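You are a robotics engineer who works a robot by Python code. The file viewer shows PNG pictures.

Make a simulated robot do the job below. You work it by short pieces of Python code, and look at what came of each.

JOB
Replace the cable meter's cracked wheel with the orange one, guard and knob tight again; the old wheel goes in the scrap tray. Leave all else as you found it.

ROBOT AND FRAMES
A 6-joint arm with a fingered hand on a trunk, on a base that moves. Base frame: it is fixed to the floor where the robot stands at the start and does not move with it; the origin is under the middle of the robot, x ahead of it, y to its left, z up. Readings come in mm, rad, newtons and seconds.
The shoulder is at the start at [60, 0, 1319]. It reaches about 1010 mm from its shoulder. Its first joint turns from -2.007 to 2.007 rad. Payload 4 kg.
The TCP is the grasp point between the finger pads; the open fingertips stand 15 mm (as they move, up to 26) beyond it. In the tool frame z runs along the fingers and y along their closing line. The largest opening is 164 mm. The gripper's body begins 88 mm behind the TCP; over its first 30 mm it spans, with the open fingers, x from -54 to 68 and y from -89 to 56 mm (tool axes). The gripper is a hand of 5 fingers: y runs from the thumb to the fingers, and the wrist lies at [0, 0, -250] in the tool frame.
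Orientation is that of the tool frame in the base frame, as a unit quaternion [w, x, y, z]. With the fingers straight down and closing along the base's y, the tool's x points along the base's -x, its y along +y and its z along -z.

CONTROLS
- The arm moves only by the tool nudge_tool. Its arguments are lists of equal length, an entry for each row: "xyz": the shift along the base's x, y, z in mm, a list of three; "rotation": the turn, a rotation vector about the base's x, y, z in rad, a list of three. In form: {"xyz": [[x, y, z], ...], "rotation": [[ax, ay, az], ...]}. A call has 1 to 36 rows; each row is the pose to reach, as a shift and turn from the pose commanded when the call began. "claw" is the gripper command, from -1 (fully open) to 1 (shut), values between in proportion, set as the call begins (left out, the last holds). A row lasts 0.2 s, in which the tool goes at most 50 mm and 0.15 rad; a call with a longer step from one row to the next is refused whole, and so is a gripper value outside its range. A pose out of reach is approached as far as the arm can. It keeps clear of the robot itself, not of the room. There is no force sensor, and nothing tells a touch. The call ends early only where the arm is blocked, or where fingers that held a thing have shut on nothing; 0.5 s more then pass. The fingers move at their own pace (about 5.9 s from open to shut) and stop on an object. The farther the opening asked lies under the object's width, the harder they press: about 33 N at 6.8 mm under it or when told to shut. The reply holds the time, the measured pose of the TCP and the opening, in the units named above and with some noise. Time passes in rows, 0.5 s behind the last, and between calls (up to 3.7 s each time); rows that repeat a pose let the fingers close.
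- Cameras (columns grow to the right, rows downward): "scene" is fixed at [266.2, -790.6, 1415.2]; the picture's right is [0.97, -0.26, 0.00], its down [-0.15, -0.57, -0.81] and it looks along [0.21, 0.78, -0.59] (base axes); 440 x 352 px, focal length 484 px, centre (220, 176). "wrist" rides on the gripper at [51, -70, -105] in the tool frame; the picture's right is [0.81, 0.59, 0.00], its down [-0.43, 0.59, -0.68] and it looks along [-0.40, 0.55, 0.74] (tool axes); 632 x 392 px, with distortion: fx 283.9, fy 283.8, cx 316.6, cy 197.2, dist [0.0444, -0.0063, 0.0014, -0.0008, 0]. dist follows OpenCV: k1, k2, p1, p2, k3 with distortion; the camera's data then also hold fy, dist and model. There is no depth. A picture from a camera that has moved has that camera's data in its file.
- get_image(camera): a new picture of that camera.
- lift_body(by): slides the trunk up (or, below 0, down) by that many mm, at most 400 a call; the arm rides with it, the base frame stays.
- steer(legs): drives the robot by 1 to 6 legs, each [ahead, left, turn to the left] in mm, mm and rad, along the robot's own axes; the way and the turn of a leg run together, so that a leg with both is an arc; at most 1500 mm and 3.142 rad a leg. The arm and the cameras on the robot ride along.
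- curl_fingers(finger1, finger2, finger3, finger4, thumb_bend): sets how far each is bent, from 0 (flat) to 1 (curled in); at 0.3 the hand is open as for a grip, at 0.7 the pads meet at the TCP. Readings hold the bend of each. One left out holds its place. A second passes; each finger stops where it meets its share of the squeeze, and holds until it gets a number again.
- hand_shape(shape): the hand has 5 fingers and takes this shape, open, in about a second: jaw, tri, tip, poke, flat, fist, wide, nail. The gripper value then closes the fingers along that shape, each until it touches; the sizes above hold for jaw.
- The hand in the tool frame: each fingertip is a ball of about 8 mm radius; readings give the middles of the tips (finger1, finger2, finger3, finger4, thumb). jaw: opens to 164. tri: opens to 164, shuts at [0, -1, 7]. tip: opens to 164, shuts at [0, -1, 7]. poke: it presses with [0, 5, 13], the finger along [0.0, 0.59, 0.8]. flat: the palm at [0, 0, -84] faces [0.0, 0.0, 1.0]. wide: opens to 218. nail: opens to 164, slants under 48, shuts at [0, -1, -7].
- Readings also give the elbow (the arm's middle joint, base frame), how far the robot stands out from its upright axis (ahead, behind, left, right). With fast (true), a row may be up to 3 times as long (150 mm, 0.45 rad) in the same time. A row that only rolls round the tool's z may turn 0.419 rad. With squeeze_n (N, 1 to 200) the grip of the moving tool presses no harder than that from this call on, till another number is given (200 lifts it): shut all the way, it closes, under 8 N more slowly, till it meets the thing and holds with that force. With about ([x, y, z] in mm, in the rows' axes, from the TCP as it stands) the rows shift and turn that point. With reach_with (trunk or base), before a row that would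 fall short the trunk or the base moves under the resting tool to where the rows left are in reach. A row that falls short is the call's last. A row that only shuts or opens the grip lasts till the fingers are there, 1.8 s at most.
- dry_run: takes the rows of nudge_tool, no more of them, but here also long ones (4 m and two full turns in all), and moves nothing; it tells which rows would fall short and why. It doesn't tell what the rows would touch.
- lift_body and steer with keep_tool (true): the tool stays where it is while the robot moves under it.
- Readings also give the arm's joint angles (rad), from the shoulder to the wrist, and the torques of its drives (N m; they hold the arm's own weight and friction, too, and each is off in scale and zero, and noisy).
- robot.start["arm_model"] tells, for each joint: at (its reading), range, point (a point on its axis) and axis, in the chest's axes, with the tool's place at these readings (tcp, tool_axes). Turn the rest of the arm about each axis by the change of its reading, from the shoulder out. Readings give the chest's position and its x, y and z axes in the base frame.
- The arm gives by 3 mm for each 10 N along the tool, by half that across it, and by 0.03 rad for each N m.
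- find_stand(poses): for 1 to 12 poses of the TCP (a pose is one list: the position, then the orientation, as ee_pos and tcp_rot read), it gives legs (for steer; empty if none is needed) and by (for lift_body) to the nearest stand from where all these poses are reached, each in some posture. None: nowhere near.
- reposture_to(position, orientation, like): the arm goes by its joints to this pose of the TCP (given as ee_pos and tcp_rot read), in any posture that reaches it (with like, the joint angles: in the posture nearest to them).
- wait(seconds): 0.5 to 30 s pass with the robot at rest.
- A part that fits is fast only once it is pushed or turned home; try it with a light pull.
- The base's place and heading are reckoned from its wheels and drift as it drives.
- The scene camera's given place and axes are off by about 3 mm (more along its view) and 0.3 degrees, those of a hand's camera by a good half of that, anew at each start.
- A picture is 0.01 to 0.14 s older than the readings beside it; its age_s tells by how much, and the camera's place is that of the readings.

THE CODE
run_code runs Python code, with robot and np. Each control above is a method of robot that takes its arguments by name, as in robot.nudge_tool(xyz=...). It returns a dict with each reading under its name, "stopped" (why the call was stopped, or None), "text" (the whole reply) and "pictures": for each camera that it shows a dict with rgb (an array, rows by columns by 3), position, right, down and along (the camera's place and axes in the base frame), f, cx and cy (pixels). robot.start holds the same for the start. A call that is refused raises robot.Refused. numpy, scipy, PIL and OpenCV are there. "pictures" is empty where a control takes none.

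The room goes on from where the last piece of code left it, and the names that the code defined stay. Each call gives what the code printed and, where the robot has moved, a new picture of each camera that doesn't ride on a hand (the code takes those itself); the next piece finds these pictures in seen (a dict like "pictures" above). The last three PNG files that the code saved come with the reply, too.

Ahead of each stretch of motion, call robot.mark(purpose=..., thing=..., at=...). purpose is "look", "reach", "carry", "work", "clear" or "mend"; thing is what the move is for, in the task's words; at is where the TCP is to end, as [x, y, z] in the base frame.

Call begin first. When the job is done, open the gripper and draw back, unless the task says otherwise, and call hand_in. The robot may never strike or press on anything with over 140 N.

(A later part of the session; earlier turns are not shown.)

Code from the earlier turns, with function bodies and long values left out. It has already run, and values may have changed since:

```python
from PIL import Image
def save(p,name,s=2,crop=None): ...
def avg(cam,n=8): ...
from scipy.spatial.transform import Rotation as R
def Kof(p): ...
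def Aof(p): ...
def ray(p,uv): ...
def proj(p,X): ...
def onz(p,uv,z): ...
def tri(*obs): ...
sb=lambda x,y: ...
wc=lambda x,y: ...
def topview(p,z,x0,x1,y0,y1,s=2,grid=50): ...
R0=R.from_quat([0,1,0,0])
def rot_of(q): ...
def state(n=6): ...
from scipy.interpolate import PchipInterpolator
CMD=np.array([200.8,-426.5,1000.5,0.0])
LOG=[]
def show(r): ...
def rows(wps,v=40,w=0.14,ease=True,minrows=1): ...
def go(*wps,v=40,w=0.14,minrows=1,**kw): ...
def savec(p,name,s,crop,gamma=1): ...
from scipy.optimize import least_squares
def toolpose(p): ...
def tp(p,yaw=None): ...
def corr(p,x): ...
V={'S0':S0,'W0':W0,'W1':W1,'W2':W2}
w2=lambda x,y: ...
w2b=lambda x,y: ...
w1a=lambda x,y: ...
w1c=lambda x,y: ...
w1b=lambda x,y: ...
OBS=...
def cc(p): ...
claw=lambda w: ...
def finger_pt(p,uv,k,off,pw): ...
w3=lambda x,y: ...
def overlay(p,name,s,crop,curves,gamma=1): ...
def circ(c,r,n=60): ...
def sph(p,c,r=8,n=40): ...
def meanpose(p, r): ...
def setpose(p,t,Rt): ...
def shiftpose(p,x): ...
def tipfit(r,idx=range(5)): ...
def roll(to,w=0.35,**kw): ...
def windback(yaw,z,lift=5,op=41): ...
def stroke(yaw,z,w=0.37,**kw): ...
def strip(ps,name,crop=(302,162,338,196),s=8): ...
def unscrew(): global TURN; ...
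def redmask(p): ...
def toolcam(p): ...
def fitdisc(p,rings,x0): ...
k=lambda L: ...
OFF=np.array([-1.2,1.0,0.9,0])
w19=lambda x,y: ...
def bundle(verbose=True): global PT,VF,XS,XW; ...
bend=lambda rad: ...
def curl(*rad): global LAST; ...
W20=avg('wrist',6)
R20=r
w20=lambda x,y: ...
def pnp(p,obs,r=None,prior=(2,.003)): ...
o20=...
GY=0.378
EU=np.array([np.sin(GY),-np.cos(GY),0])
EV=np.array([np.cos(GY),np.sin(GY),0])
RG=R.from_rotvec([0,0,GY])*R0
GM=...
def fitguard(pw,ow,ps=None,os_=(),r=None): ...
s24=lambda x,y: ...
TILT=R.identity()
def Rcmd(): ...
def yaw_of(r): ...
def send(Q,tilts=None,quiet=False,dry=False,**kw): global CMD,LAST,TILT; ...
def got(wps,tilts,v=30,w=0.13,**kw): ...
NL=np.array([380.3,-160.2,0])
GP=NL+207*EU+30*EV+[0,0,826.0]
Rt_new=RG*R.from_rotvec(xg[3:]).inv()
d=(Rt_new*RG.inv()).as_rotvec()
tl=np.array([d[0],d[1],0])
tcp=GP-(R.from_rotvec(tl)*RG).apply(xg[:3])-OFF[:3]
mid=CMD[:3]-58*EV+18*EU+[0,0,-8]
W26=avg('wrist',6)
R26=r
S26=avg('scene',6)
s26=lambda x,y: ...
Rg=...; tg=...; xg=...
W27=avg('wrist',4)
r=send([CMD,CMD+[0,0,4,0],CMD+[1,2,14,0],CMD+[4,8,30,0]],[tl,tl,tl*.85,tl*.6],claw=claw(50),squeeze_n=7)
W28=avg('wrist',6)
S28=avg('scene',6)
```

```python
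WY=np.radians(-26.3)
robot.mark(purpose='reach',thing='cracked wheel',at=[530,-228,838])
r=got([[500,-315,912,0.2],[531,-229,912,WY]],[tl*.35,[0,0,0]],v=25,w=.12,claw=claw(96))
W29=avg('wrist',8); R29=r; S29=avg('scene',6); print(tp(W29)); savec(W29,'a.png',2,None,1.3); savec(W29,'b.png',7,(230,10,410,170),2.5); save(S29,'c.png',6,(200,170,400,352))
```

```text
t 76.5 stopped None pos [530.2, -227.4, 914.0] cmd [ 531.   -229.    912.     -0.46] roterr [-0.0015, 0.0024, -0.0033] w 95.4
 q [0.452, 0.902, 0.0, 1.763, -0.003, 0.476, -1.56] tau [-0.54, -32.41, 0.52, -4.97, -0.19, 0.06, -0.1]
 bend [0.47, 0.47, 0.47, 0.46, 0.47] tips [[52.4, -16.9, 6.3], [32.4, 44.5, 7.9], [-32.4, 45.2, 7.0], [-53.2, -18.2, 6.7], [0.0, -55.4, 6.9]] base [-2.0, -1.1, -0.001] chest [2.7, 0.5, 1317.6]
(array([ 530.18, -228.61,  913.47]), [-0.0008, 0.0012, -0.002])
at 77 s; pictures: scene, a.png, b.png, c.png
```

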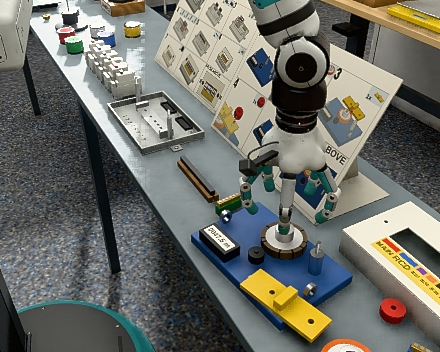

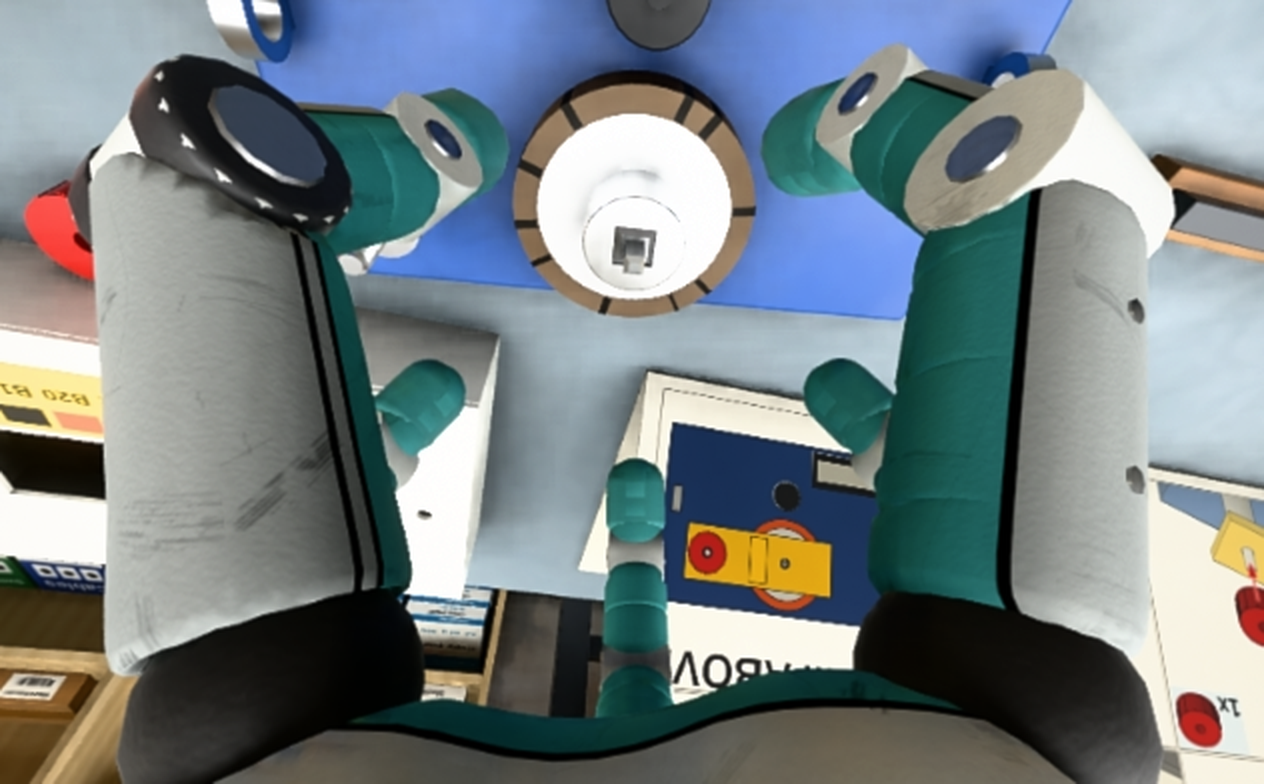

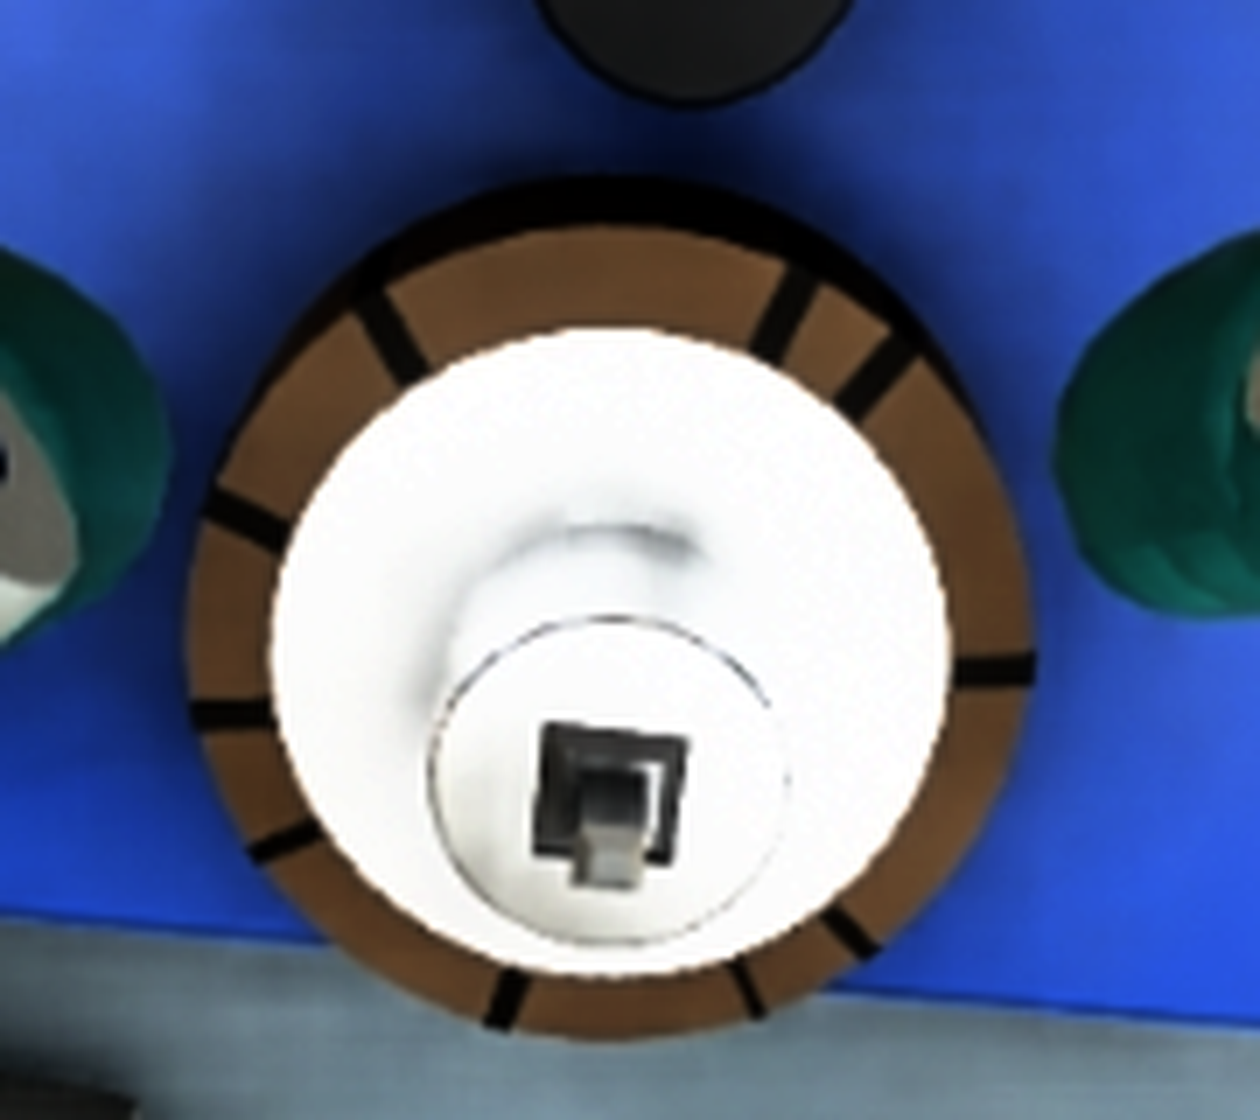

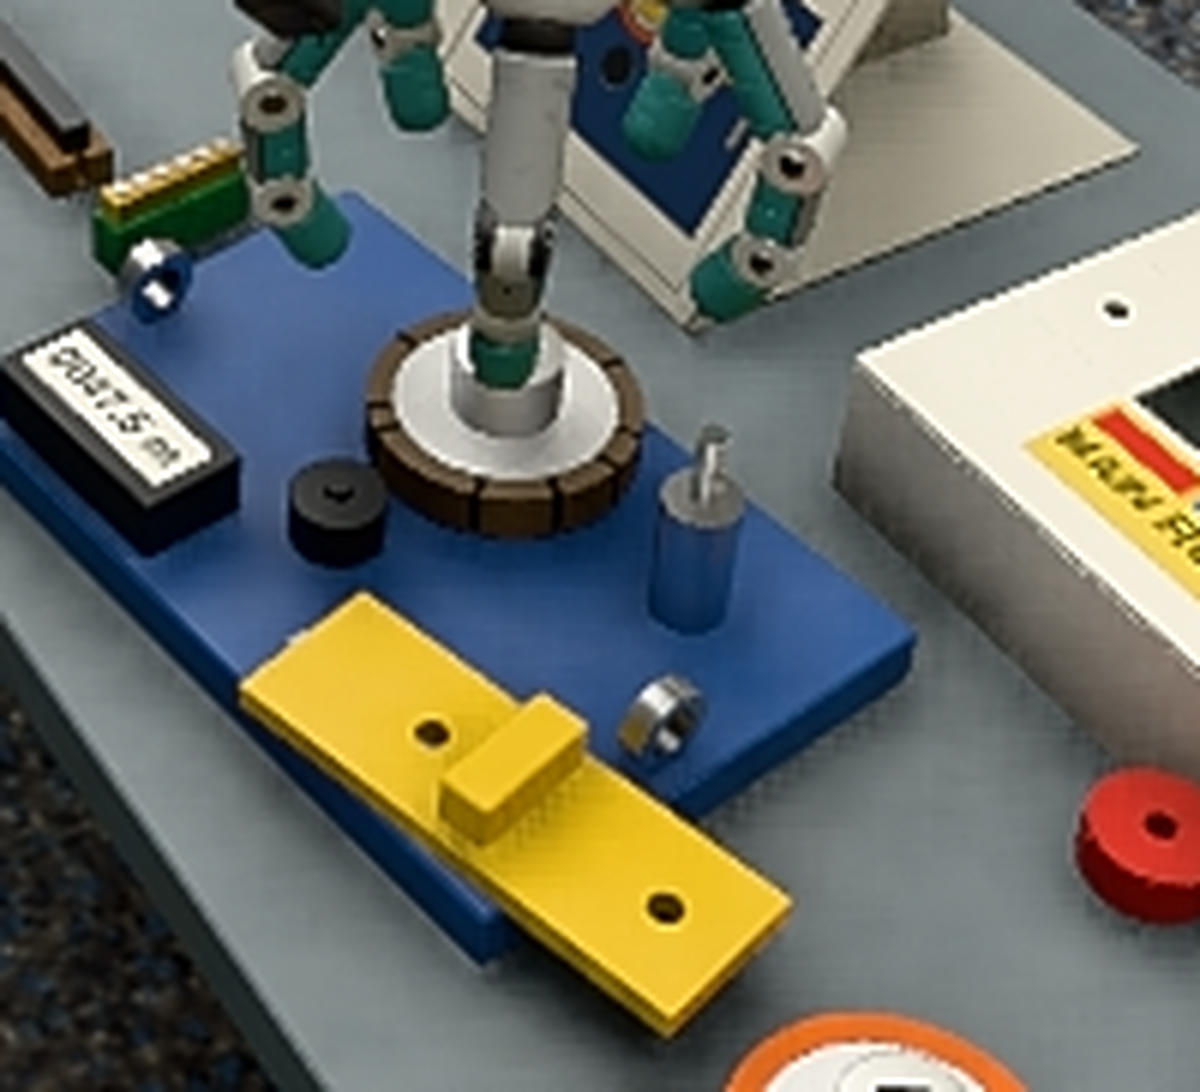

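```python
V['W29']=meanpose(W29,R29); w29=lambda x,y:np.array([230+x/7,10+y/7]); V['W20']=meanpose(W20,R20)
for n,u in o20: OBS[n]['W20']=u
OBS['gFL']['W20']=w20(646,818)
OBS['cr1']={'W29':w29(370,298),'S0':s26(477,501)}; OBS['cr2']={'W29':w29(210,497),'S0':s26(558,497)}; OBS['cr3']={'W29':w29(804,270),'S0':s26(369,428)}; OBS['cr4']={'W29':w29(908,338),'S0':s26(366,406)}; OBS['cr5']={'W29':w29(252,857),'S0':s26(644,431)}
OBS['cover']={'W29':np.array([499,336])/2,'S0':s26(835,480)}
bundle()
C29=cc(VF['W29'])
def fitcirc(C,pts,z):
    P=np.array([onz(C,u,z) for u in pts]); s=least_squares(lambda x:np.hypot(P[:,0]-x[0],P[:,1]-x[1])-x[2],np.r_[P[:,:2].mean(0),20]); return s.x,round(np.std(s.fun),2)
for z in (836,838,840): print(z,'tyre',fitcirc(C29,[w29(*a) for a in [(610,223),(186,640),(1034,640),(610,1042),(370,298),(908,338),(252,857),(875,953)]],z))
for z in (854,856,858,860): 
    print(z,'hub',fitcirc(C29,[w29(*a) for a in [(610,617),(430,775),(789,778),(610,944),(735,663),(480,668)]],z))
    P=np.array([onz(C29,w29(*a),z) for a in [(542,720),(692,738),(673,869),(530,854)]]); D=np.roll(P,-1,0)-P; print('  sq',P.mean(0),np.linalg.norm(D,axis=1),np.degrees(np.arctan2(D[:,1],D[:,0]))%90)
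for z in (868,870,872): print(z,'tip',onz(C29,w29(607,862),z))
```

```text
rms 0.2531542176250871 [1.299, 0.4247, 2.3856, -0.0037, -0.0024, 0.0017] [-0.4735, 2.1414, 0.7191, 0.0013, -0.0023, 0.0007] [0.2664, 0.4246, 0.5491, 0.0018, 0.0015, 0.0017]
[[0.3, -1.0], [0.5, 1.2], [-0.3, 1.2], [0.1, 1.6], [-0.4, 1.5], [0.2, -1.4], [0.4, 0.7], [-0.7, 0.5]]
W0 [ 200.69 -426.4  1000.78]
W1 [ 418.23 -379.26 1030.11]
W2 [ 547.39 -296.91  961.21]
W3 [ 555.44 -295.37  928.5 ]
W19 [ 538.56 -251.4   916.09]
W29 [ 529.43 -227.49  914.07]
W20 [ 539.05 -250.78  884.71]
bNL [ 380.64 -159.89  819.78] [1.17 2.06 1.96] 0.0
bNLb [ 380.35 -161.06  803.79] [1.2  2.13 2.09] 0.1
bFL [ 526.55 -102.04  820.01] [0.56 1.23 1.28] 0.4
hole [ 529.77 -228.15  869.22] [0.36 0.44 0.82] 0.5
gNL [ 490.25 -194.63  868.77] [0.52 0.63 0.92] 0.4
roller [ 472.33 -250.79  839.97] [0.46 0.42 0.92] 0.9
disp2 [ 449.7  -232.02  840.87] [0.51 0.48 0.92] 0.3
disp [ 419.27 -244.57  841.85] [0.5  0.42 0.88] 0.3
bNR [ 467.83 -380.93  819.47] [0.45 0.48 1.03] 0.3
bFR [ 613.83 -322.67  819.22] [0.49 0.4  1.04] 0.2
gFR [ 586.92 -307.52  869.07] [0.39 0.36 0.82] 0.4
gNR [ 541.99 -326.01  868.2 ] [0.4  0.39 0.86] 0.4
knob [ 557.41 -297.54  889.46] [0.39 0.36 0.82] 0.1
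rib1 [ 518.4  -252.46  884.44] [0.36 0.42 0.79] 0.5
rib2 [ 524.15 -266.61  884.94] [0.35 0.37 0.78] 0.8
rib3 [ 560.16 -251.72  884.38] [0.35 0.39 0.76] 0.7
rib4 [ 554.69 -238.35  884.61] [0.37 0.42 0.77] 1.2
sq1 [ 526.52 -468.41  836.66] [0.55 0.83 1.2 ] 0.1
sq2 [ 530.75 -458.23  834.82] [0.54 0.79 1.19] 0.2
sq3 [ 542.56 -461.97  835.24] [0.55 0.81 1.2 ] 0.2
sq4 [ 538.38 -473.33  836.15] [0.56 0.86 1.21] 0.1
gFL [ 534.28 -178.86  870.96] [0.48 1.8  1.71] 0.3
stud [ 556.87 -298.56  886.59] [0.52 0.49 1.33] 0.1
cr1 [ 509.6  -261.19  837.22] [0.6  0.74 1.43] 0.2
cr2 [ 530.56 -267.62  839.51] [0.67 0.72 1.37] 0.1
cr3 [ 489.92 -230.64  841.58] [0.59 0.93 1.63] 1.1
cr4 [ 490.79 -219.8   839.78] [0.6  1.02 1.74] 0.0
cr5 [ 561.73 -251.91  841.42] [0.89 0.79 1.47] 0.3
cover [ 628.18 -249.08  802.25] [1.13 0.86 1.58] 0.3
836 tyre (array([ 531.91, -226.76,   40.96]), np.float64(0.13))
838 tyre (array([ 531.07, -227.2 ,   40.51]), np.float64(0.13))
840 tyre (array([ 530.23, -227.64,   40.07]), np.float64(0.13))
854 hub (array([ 532.59, -226.46,   16.27]), np.float64(0.07))
  sq [ 533.16 -226.2   854.  ] [13.49 13.24 13.5  13.38] [20.21 21.36 20.79 21.32]
856 hub (array([ 531.65, -226.94,   16.08]), np.float64(0.07))
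  sq [ 532.21 -226.69  856.  ] [13.33 13.08 13.34 13.22] [20.21 21.36 20.79 21.32]
858 hub (array([ 530.71, -227.43,   15.88]), np.float64(0.07))
  sq [ 531.27 -227.18  858.  ] [13.17 12.92 13.18 13.06] [20.21 21.36 20.79 21.32]
860 hub (array([ 529.77, -227.92,   15.68]), np.float64(0.06))
  sq [ 530.33 -227.67  860.  ] [13.   12.76 13.01 12.9 ] [20.21 21.36 20.79 21.32]
868 tip [ 532.06 -227.    868.  ]
870 tip [ 531.04 -227.52  870.  ]
872 tip [ 530.02 -228.05  872.  ]
at 77 s; pictures: none, as the robot has not moved
```

```python
AX,AY=530.9,-229.2
r=go([AX,AY,840.8,WY],v=16,squeeze_n=10)
W30=avg('wrist',8); R30=r
r=send([CMD],claw=claw(76),squeeze_n=10); print(tipfit(r))
W31=avg('wrist',8); R31=r; S31=avg('scene',4); savec(W30,'a.png',3,(130,40,500,340),1.3); savec(W31,'b.png',3,(130,40,500,340),1.3); print(tp(W30),tp(W31))
```

```text
t 78.0 stopped None pos [529.8, -228.3, 844.1] cmd [ 530.9  -229.2   840.8    -0.46] roterr [-0.001, 0.0044, -0.0033] w 95.4
 q [0.454, 1.077, 0.0, 1.667, -0.003, 0.398, -1.56] tau [-0.25, -33.74, 0.47, -4.39, -0.22, -0.06, 0.0]
 bend [0.47, 0.47, 0.47, 0.46, 0.47] tips [[52.4, -16.9, 6.3], [32.4, 44.5, 7.9], [-32.4, 45.2, 7.0], [-53.2, -18.2, 6.7], [0.0, -55.4, 6.9]] base [-2.0, -1.1, -0.001] chest [2.8, 0.4, 1317.7]
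t 79.5 stopped None pos [529.9, -228.2, 843.6] cmd [ 530.9  -229.2   840.8    -0.46] roterr [-0.001, 0.0044, -0.0033] w 75.8
 q [0.454, 1.077, 0.0, 1.667, -0.003, 0.398, -1.56] tau [-0.34, -35.45, 0.48, -4.32, -0.05, 0.0, -0.08]
 bend [0.52, 0.52, 0.52, 0.52, 0.51] tips [[43.1, -14.6, 6.6], [26.7, 36.8, 7.9], [-26.8, 37.4, 6.4], [-43.0, -14.2, 7.1], [-0.4, -45.0, 5.5]] base [-2.0, -1.1, -0.001] chest [2.8, 0.4, 1317.6]
(array([-0.04,  0.38, 45.46]), array([0.21, 0.32, 0.  ]), array([ 0.21, -0.27,  0.22, -0.09, -0.08]))
(array([ 529.94, -228.32,  841.69]), [-0.0008, 0.0036, -0.0024]) (array([ 530.02, -228.3 ,  841.29]), [-0.0006, 0.0038, -0.0023])
at 79 s; pictures: scene, a.png, b.png
```

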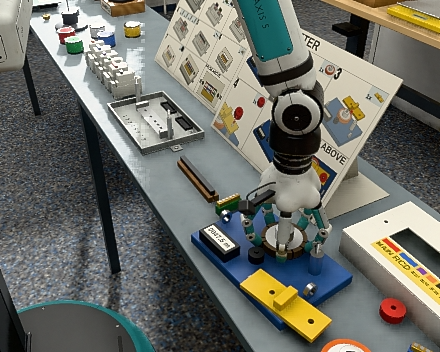

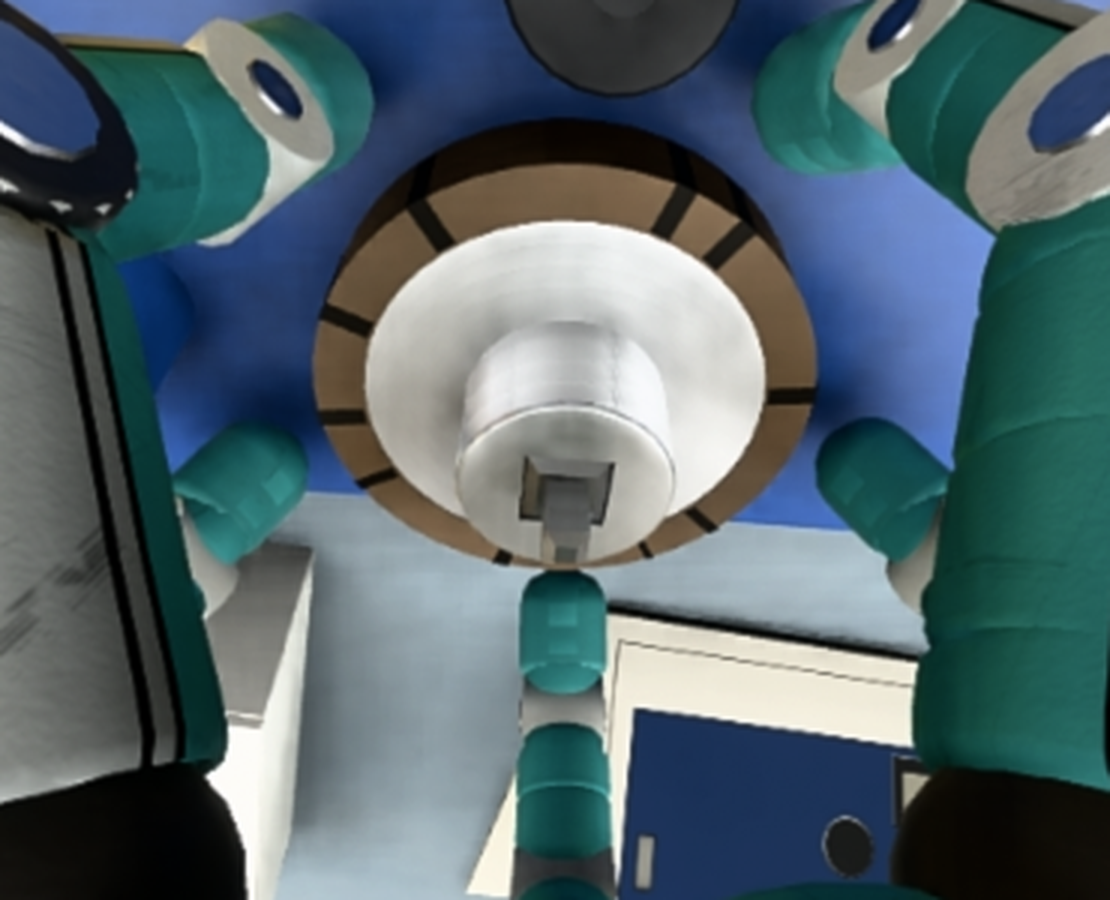

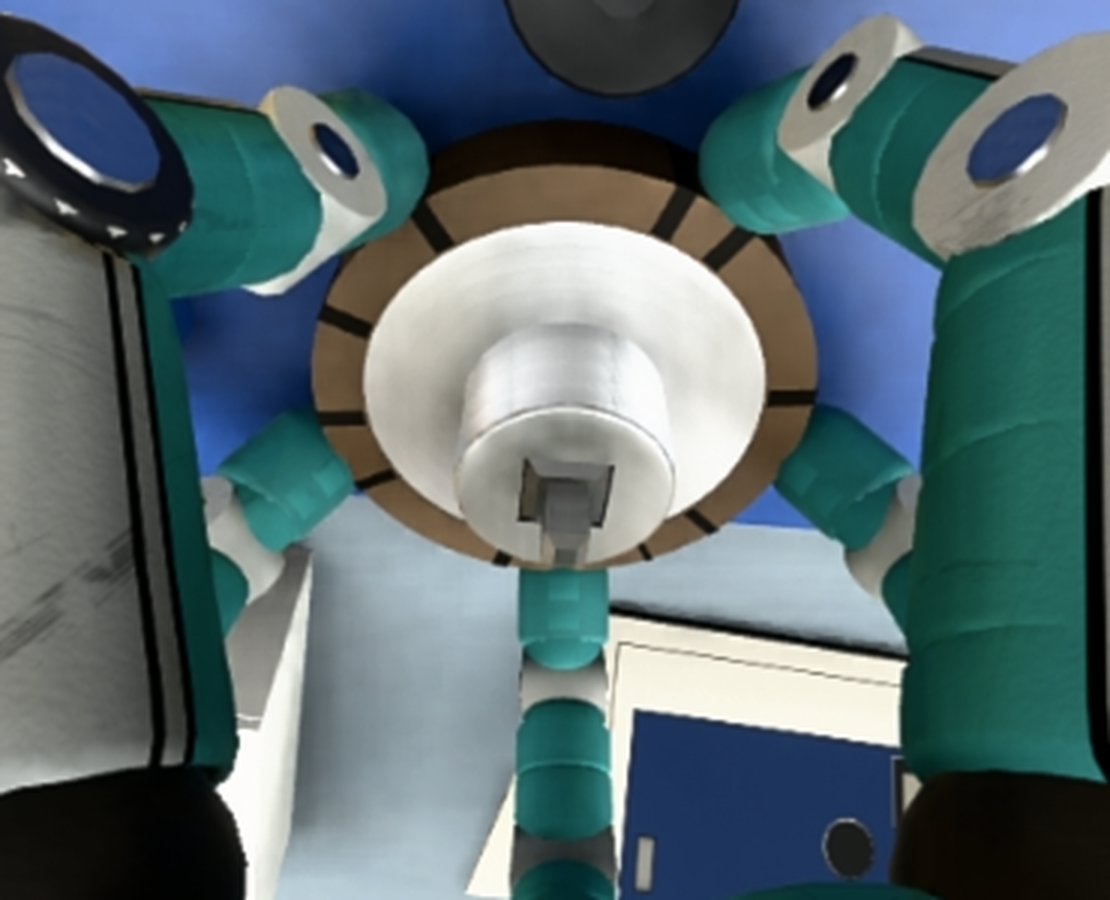

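```python
robot.mark(purpose='carry',thing='cracked wheel',at=[603,-690,825])
r=send([[AX,AY,z,WY] for z in (842.5,846,851,856)]); print(tipfit(r))
W32=avg('wrist',6); R32=r; savec(W32,'b.png',3,(130,40,500,340),1.3); print(tp(W32))
```

```text
t 80.8 stopped None pos [529.0, -228.1, 857.6] cmd [ 530.9  -229.2   856.     -0.46] roterr [-0.001, 0.0044, -0.0033] w 76.4
 q [0.452, 1.04, 0.0, 1.691, -0.003, 0.41, -1.559] tau [-0.39, -34.95, 0.29, -4.94, -0.13, 0.2, -0.05]
 bend [0.51, 0.51, 0.51, 0.51, 0.51] tips [[43.7, -13.9, 6.6], [26.7, 36.8, 7.9], [-27.6, 37.7, 5.9], [-44.2, -13.5, 6.7], [1.3, -46.2, 7.2]] base [-2.0, -1.1, -0.001] chest [3.0, 0.3, 1317.6]
(array([-0.43, -0.04, 46.1 ]), array([ 0.37, -0.23,  0.  ]), array([ 0.15, -0.35,  0.41, -0.31,  0.09]))
(array([ 528.05, -228.06,  856.15]), [-0.0004, 0.0043, -0.0021])
at 81 s; pictures: scene, b.png
```

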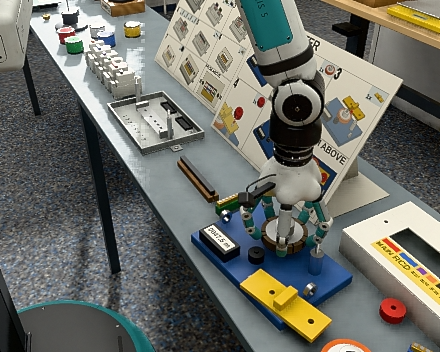

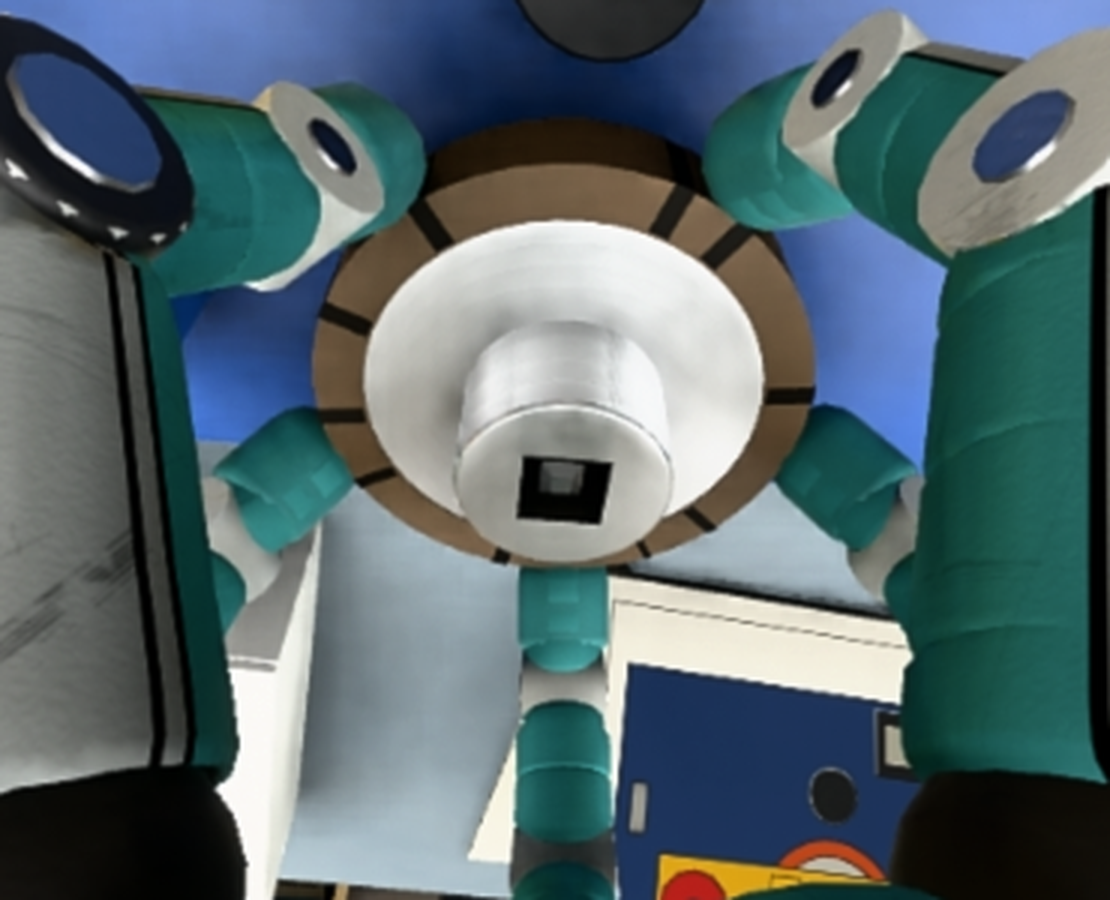

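```python
r=send([[AX+.7,AY,z,WY] for z in (862,872,885,902,918,928)]); print(tipfit(r))
W33=avg('wrist',6); R33=r; S33=avg('scene',8); savec(W33,'b.png',3,(130,40,500,340),1.3); print(tp(W33)); save(S33,'c.png',8,(230,180,360,300))
Wc=cc(VF['W1']); print('leg',onz(Wc,(284,102),0),onz(Wc,(292,103),0))
print(robot.find_stand(poses=[[603,-690,822]+r['tcp_rot'],[530,-228,840]+r['tcp_rot']])['text'])
for off in (10,11): print('f1',finger_pt(W31,(130+832/3,40+81/3),0,off,W31),finger_pt(W31,(130+1016/3,40+141/3),0,off,W31),'th',finger_pt(W31,(130+334/3,40+150/3),4,off,W31),finger_pt(W31,(130+85/3,40+121/3),4,off,W31))
Image.fromarray(np.hstack([topview(cc(VF[k]),0,-600,700,-1100,300,.45,200) for k in ('W1','W2')])).save('a.png')
```

```text
t 81.8 stopped stopped in row 4: the held thing left the tool; the commanded pose is now the measured one pos [531.5, -229.2, 886.9] cmd [ 531.6  -229.2   928.     -0.46] roterr [-0.0015, 0.0024, -0.0033] w 74.4
 q [0.452, 0.967, 0.0, 1.73, -0.003, 0.447, -1.559] tau [-0.31, -32.55, 0.41, -4.97, -0.19, 0.07, -0.06]
 bend [0.52, 0.52, 0.52, 0.52, 0.52] tips [[43.4, -14.3, 6.5], [26.7, 36.8, 7.9], [-26.6, 36.9, 7.4], [-43.0, -14.8, 6.7], [1.3, -46.2, 7.2]] base [-2.0, -1.1, -0.001] chest [2.5, 0.6, 1317.6]
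time_s: 81.8
ee_pos: [531.5, -229.2, 886.9]
tcp_rot: [-0.001, 0.229, 0.973, -0.001]
grip_width: 74.4
shape: jaw
bend: [0.52, 0.52, 0.52, 0.52, 0.52]
fingertips: [[43.4, -14.3, 6.5], [26.7, 36.8, 7.9], [-26.6, 36.9, 7.4], [-43.0, -14.8, 6.7], [1.3, -46.2, 7.2]]
joint angles: [0.452, 0.967, 0.0, 1.73, -0.003, 0.447, -1.559]
joint torques: [-0.31, -32.55, 0.41, -4.97, -0.19, 0.07, -0.06]
elbow: [339.4, -139.5, 1486.0]
joints allow a turn about the tool's z of: [4.538, -1.396]
trunk travel left (down, up): [-847.0, 143.0]
robot x, y, heading: [-2.0, -1.1, -0.001]
stands out: [607.0, 344.0, 308.0, 308.0]
chest position: [2.5, 0.6, 1317.6]
chest axes: [[1.0, 0.0, -0.0015], [0.0, 1.0, 0.0001], [0.0015, -0.0001, 1.0]]
stopped in row 4: the held thing left the tool; the commanded pose is now the measured one
(array([ 0.08, -0.32, 45.67]), array([-0.22, -0.25,  0.  ]), array([-0.15,  0.01,  0.13, -0.22,  0.23]))
(array([ 530.89, -229.11,  887.67]), [-0.0017, 0.0021, -0.0022])
leg [ 527.94 -805.05    0.  ] [ 557.86 -791.07    0.  ]
legs: [[150.0, -300.0, 0.0]]
by: 0.0
f1 [ 60.07 -13.94] [ 67.55 -45.11] th [ 54.07 -19.16] [ 69.82 -46.19]
f1 [ 60.27 -16.23] [ 67.57 -46.63] th [ 54.44 -21.37] [ 69.79 -47.7 ]
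at 82 s; pictures: scene, b.png, c.png, a.png
```

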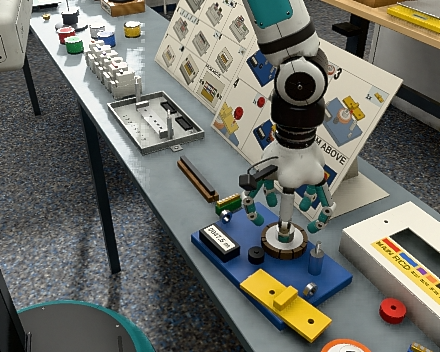

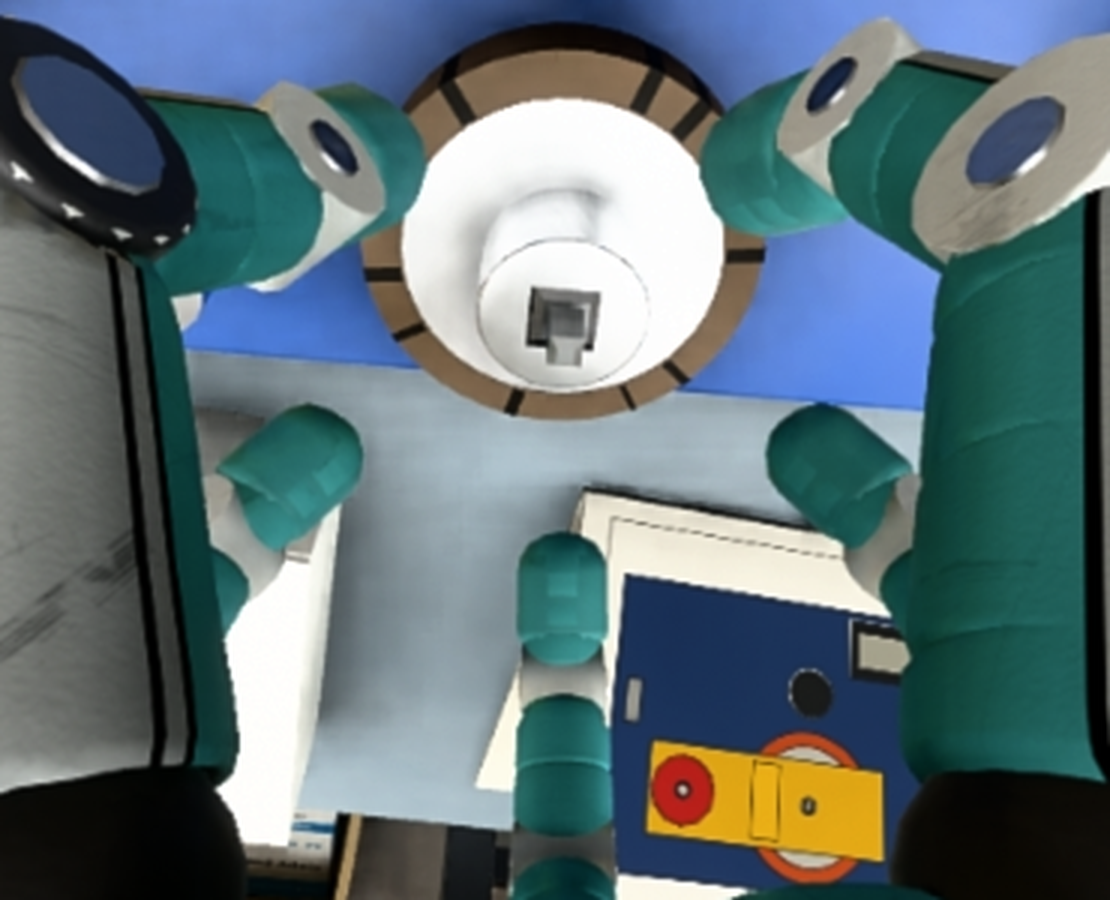

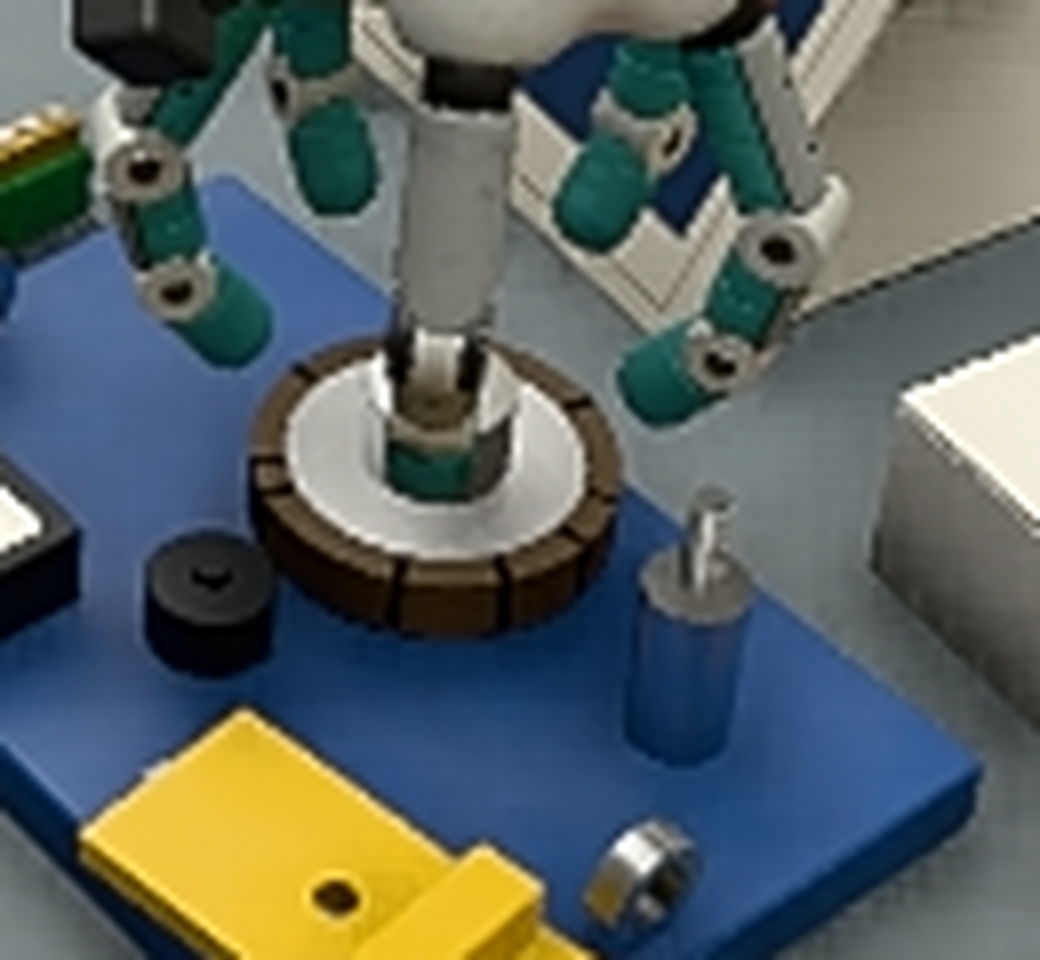

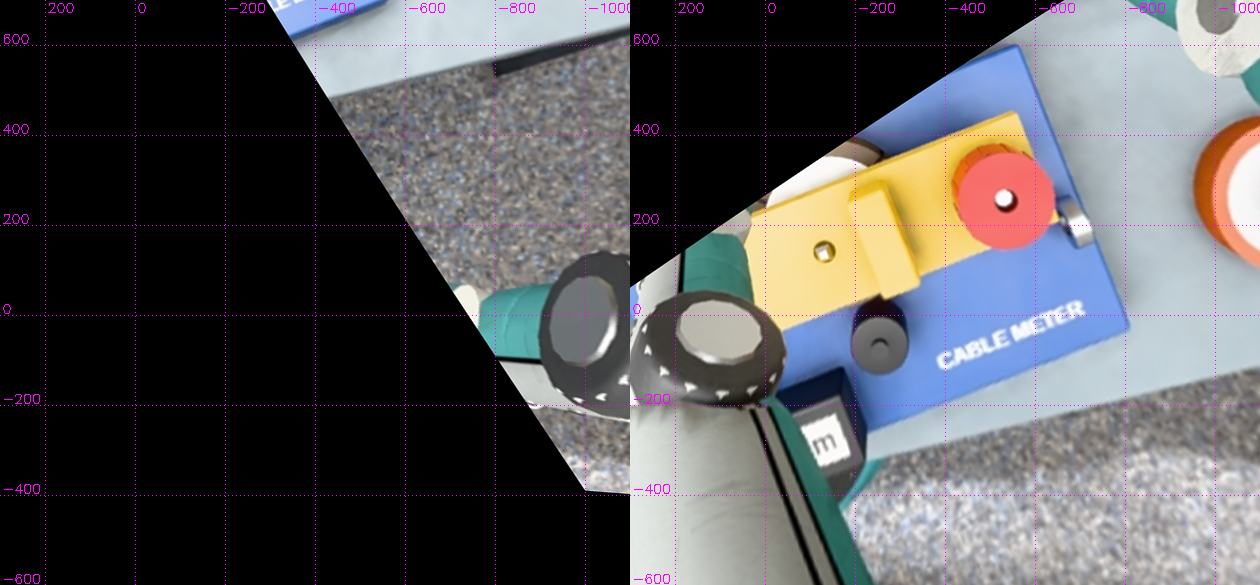

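```python
CMD=np.array([532.1,-230.0,885.9,WY])
_send=send
def send(Q,tilts=None,**kw):
    global CMD,TILT
    r=_send(Q,tilts,**kw)
    if r and r['stopped']:
        e=(rot_of(r['tcp_rot'])*(R.from_rotvec([0,0,CMD[3]])*R0).inv()).as_rotvec()
        CMD=np.r_[np.array(r['ee_pos'])-OFF[:3],CMD[3]+e[2]]
        TILT=rot_of(r['tcp_rot'])*(R.from_rotvec([0,0,CMD[3]])*R0).inv()
        if TILT.magnitude()<.012: TILT=R.identity()
        raise RuntimeError('stopped: '+r['stopped'])
    return r
robot.mark(purpose='mend',thing='cracked wheel',at=[530,-228,841])
r=go([AX,AY,839.8,WY],v=11,claw=claw(88))
W34=avg('wrist',6); R34=r; print(tp(W34))
r=send([CMD,CMD],claw=claw(69),squeeze_n=12); print(tipfit(r))
W35=avg('wrist',6); R35=r; savec(W34,'a.png',3,(130,40,500,340),1.3); savec(W35,'b.png',3,(130,40,500,340),1.3); print(tp(W35))
```

```text
t 83.2 stopped None pos [529.3, -230.2, 841.3] cmd [ 530.9  -229.2   839.8    -0.46] roterr [-0.001, 0.0044, -0.0033] w 86.8
 q [0.454, 1.079, 0.0, 1.67, -0.003, 0.394, -1.56] tau [-0.41, -34.6, 0.56, -4.31, -0.14, -0.02, 0.02]
 bend [0.49, 0.49, 0.49, 0.49, 0.49] tips [[49.3, -15.6, 6.9], [31.1, 41.2, 6.3], [-30.8, 41.4, 6.9], [-48.9, -16.2, 6.7], [0.3, -52.6, 7.0]] base [-2.0, -1.1, -0.001] chest [2.9, 0.4, 1317.6]
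(array([ 528.75, -228.3 ,  842.11]), [-0.0006, 0.0035, -0.0022])
t 85.1 stopped None pos [529.3, -230.6, 841.2] cmd [ 530.9  -229.2   839.8    -0.46] roterr [-0.0015, 0.0024, -0.0033] w 75.5
 q [0.454, 1.077, 0.0, 1.67, -0.003, 0.394, -1.56] tau [-0.53, -36.43, 0.71, -4.21, -0.28, 0.19, -0.03]
 bend [0.53, 0.52, 0.52, 0.52, 0.52] tips [[41.8, -13.7, 6.5], [25.3, 35.8, 5.7], [-26.3, 36.7, 5.5], [-43.1, -13.4, 5.8], [-0.5, -45.8, 6.2]] base [-2.0, -1.1, -0.001] chest [3.2, 0.5, 1317.6]
(array([-0.74, -0.54, 44.79]), array([ 0.43, -0.81,  0.  ]), array([-0.25, -0.08,  0.38, -0.52,  0.47]))
(array([ 528.7 , -228.65,  842.12]), [-0.0009, 0.0031, -0.0025])
at 85 s; pictures: scene, a.png, b.png
```

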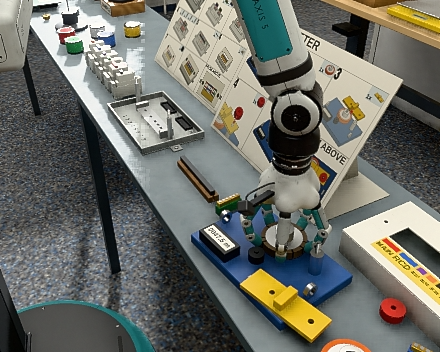

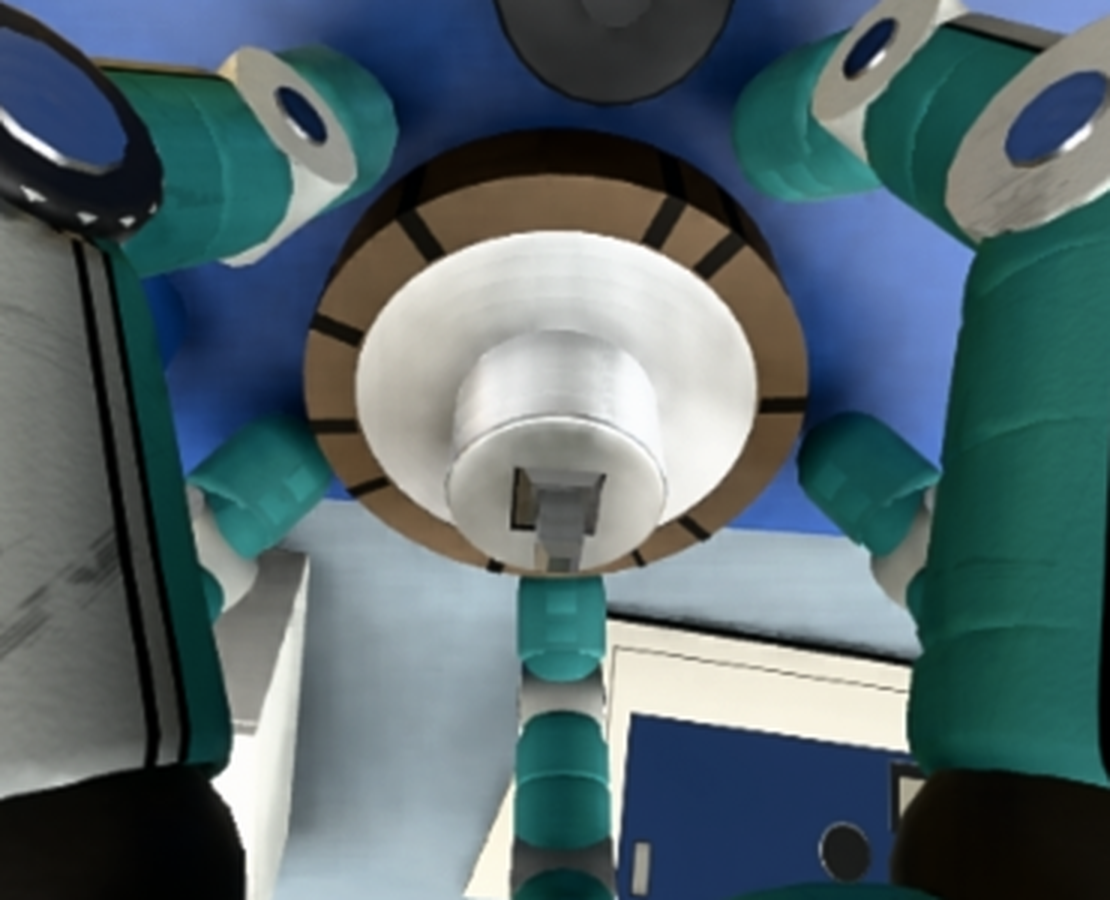

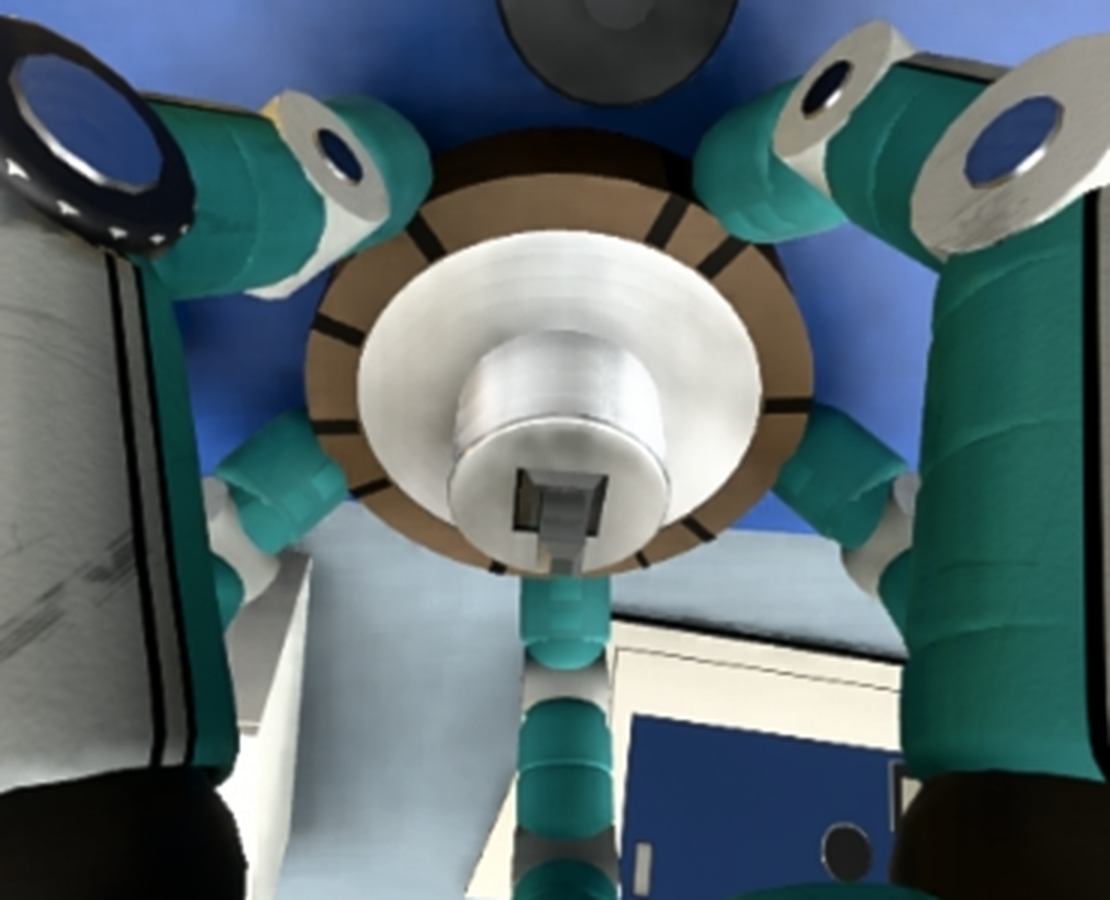

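```python
CMD+=np.array([0,-1.0,0,0])
robot.mark(purpose='carry',thing='cracked wheel',at=[603,-690,825])
r=send([[AX+.5,AY-.2,z,WY] for z in (842,846,852,859,866,873,881,890,902,916,926)]); print(tipfit(r))
W36=avg('wrist',6); R36=r; S36=avg('scene',8); savec(W36,'b.png',3,(130,0,500,340),1.3); print(tp(W36)); save(S36,'c.png',8,(230,160,360,300))
```

```text
t 87.8 stopped None pos [530.7, -227.4, 928.0] cmd [ 531.4  -229.4   926.     -0.46] roterr [-0.0015, 0.0024, -0.0033] w 75.5
 q [0.45, 0.869, 0.0, 1.775, -0.003, 0.497, -1.557] tau [-0.07, -33.78, 0.41, -5.75, -0.1, 0.11, -0.04]
 bend [0.53, 0.52, 0.52, 0.52, 0.52] tips [[41.8, -13.7, 6.5], [25.3, 35.8, 5.7], [-26.7, 37.1, 5.4], [-43.1, -13.4, 5.8], [-0.5, -45.8, 6.2]] base [-2.0, -1.1, -0.001] chest [2.9, 0.4, 1317.6]
(array([-0.87, -0.36, 44.9 ]), array([ 0.62, -0.71,  0.  ]), array([-0.19, -0.26,  0.6 , -0.7 ,  0.55]))
(array([ 530.56, -227.77,  927.27]), [-0.0015, 0.0023, -0.0019])
at 88 s; pictures: scene, b.png, c.png
```

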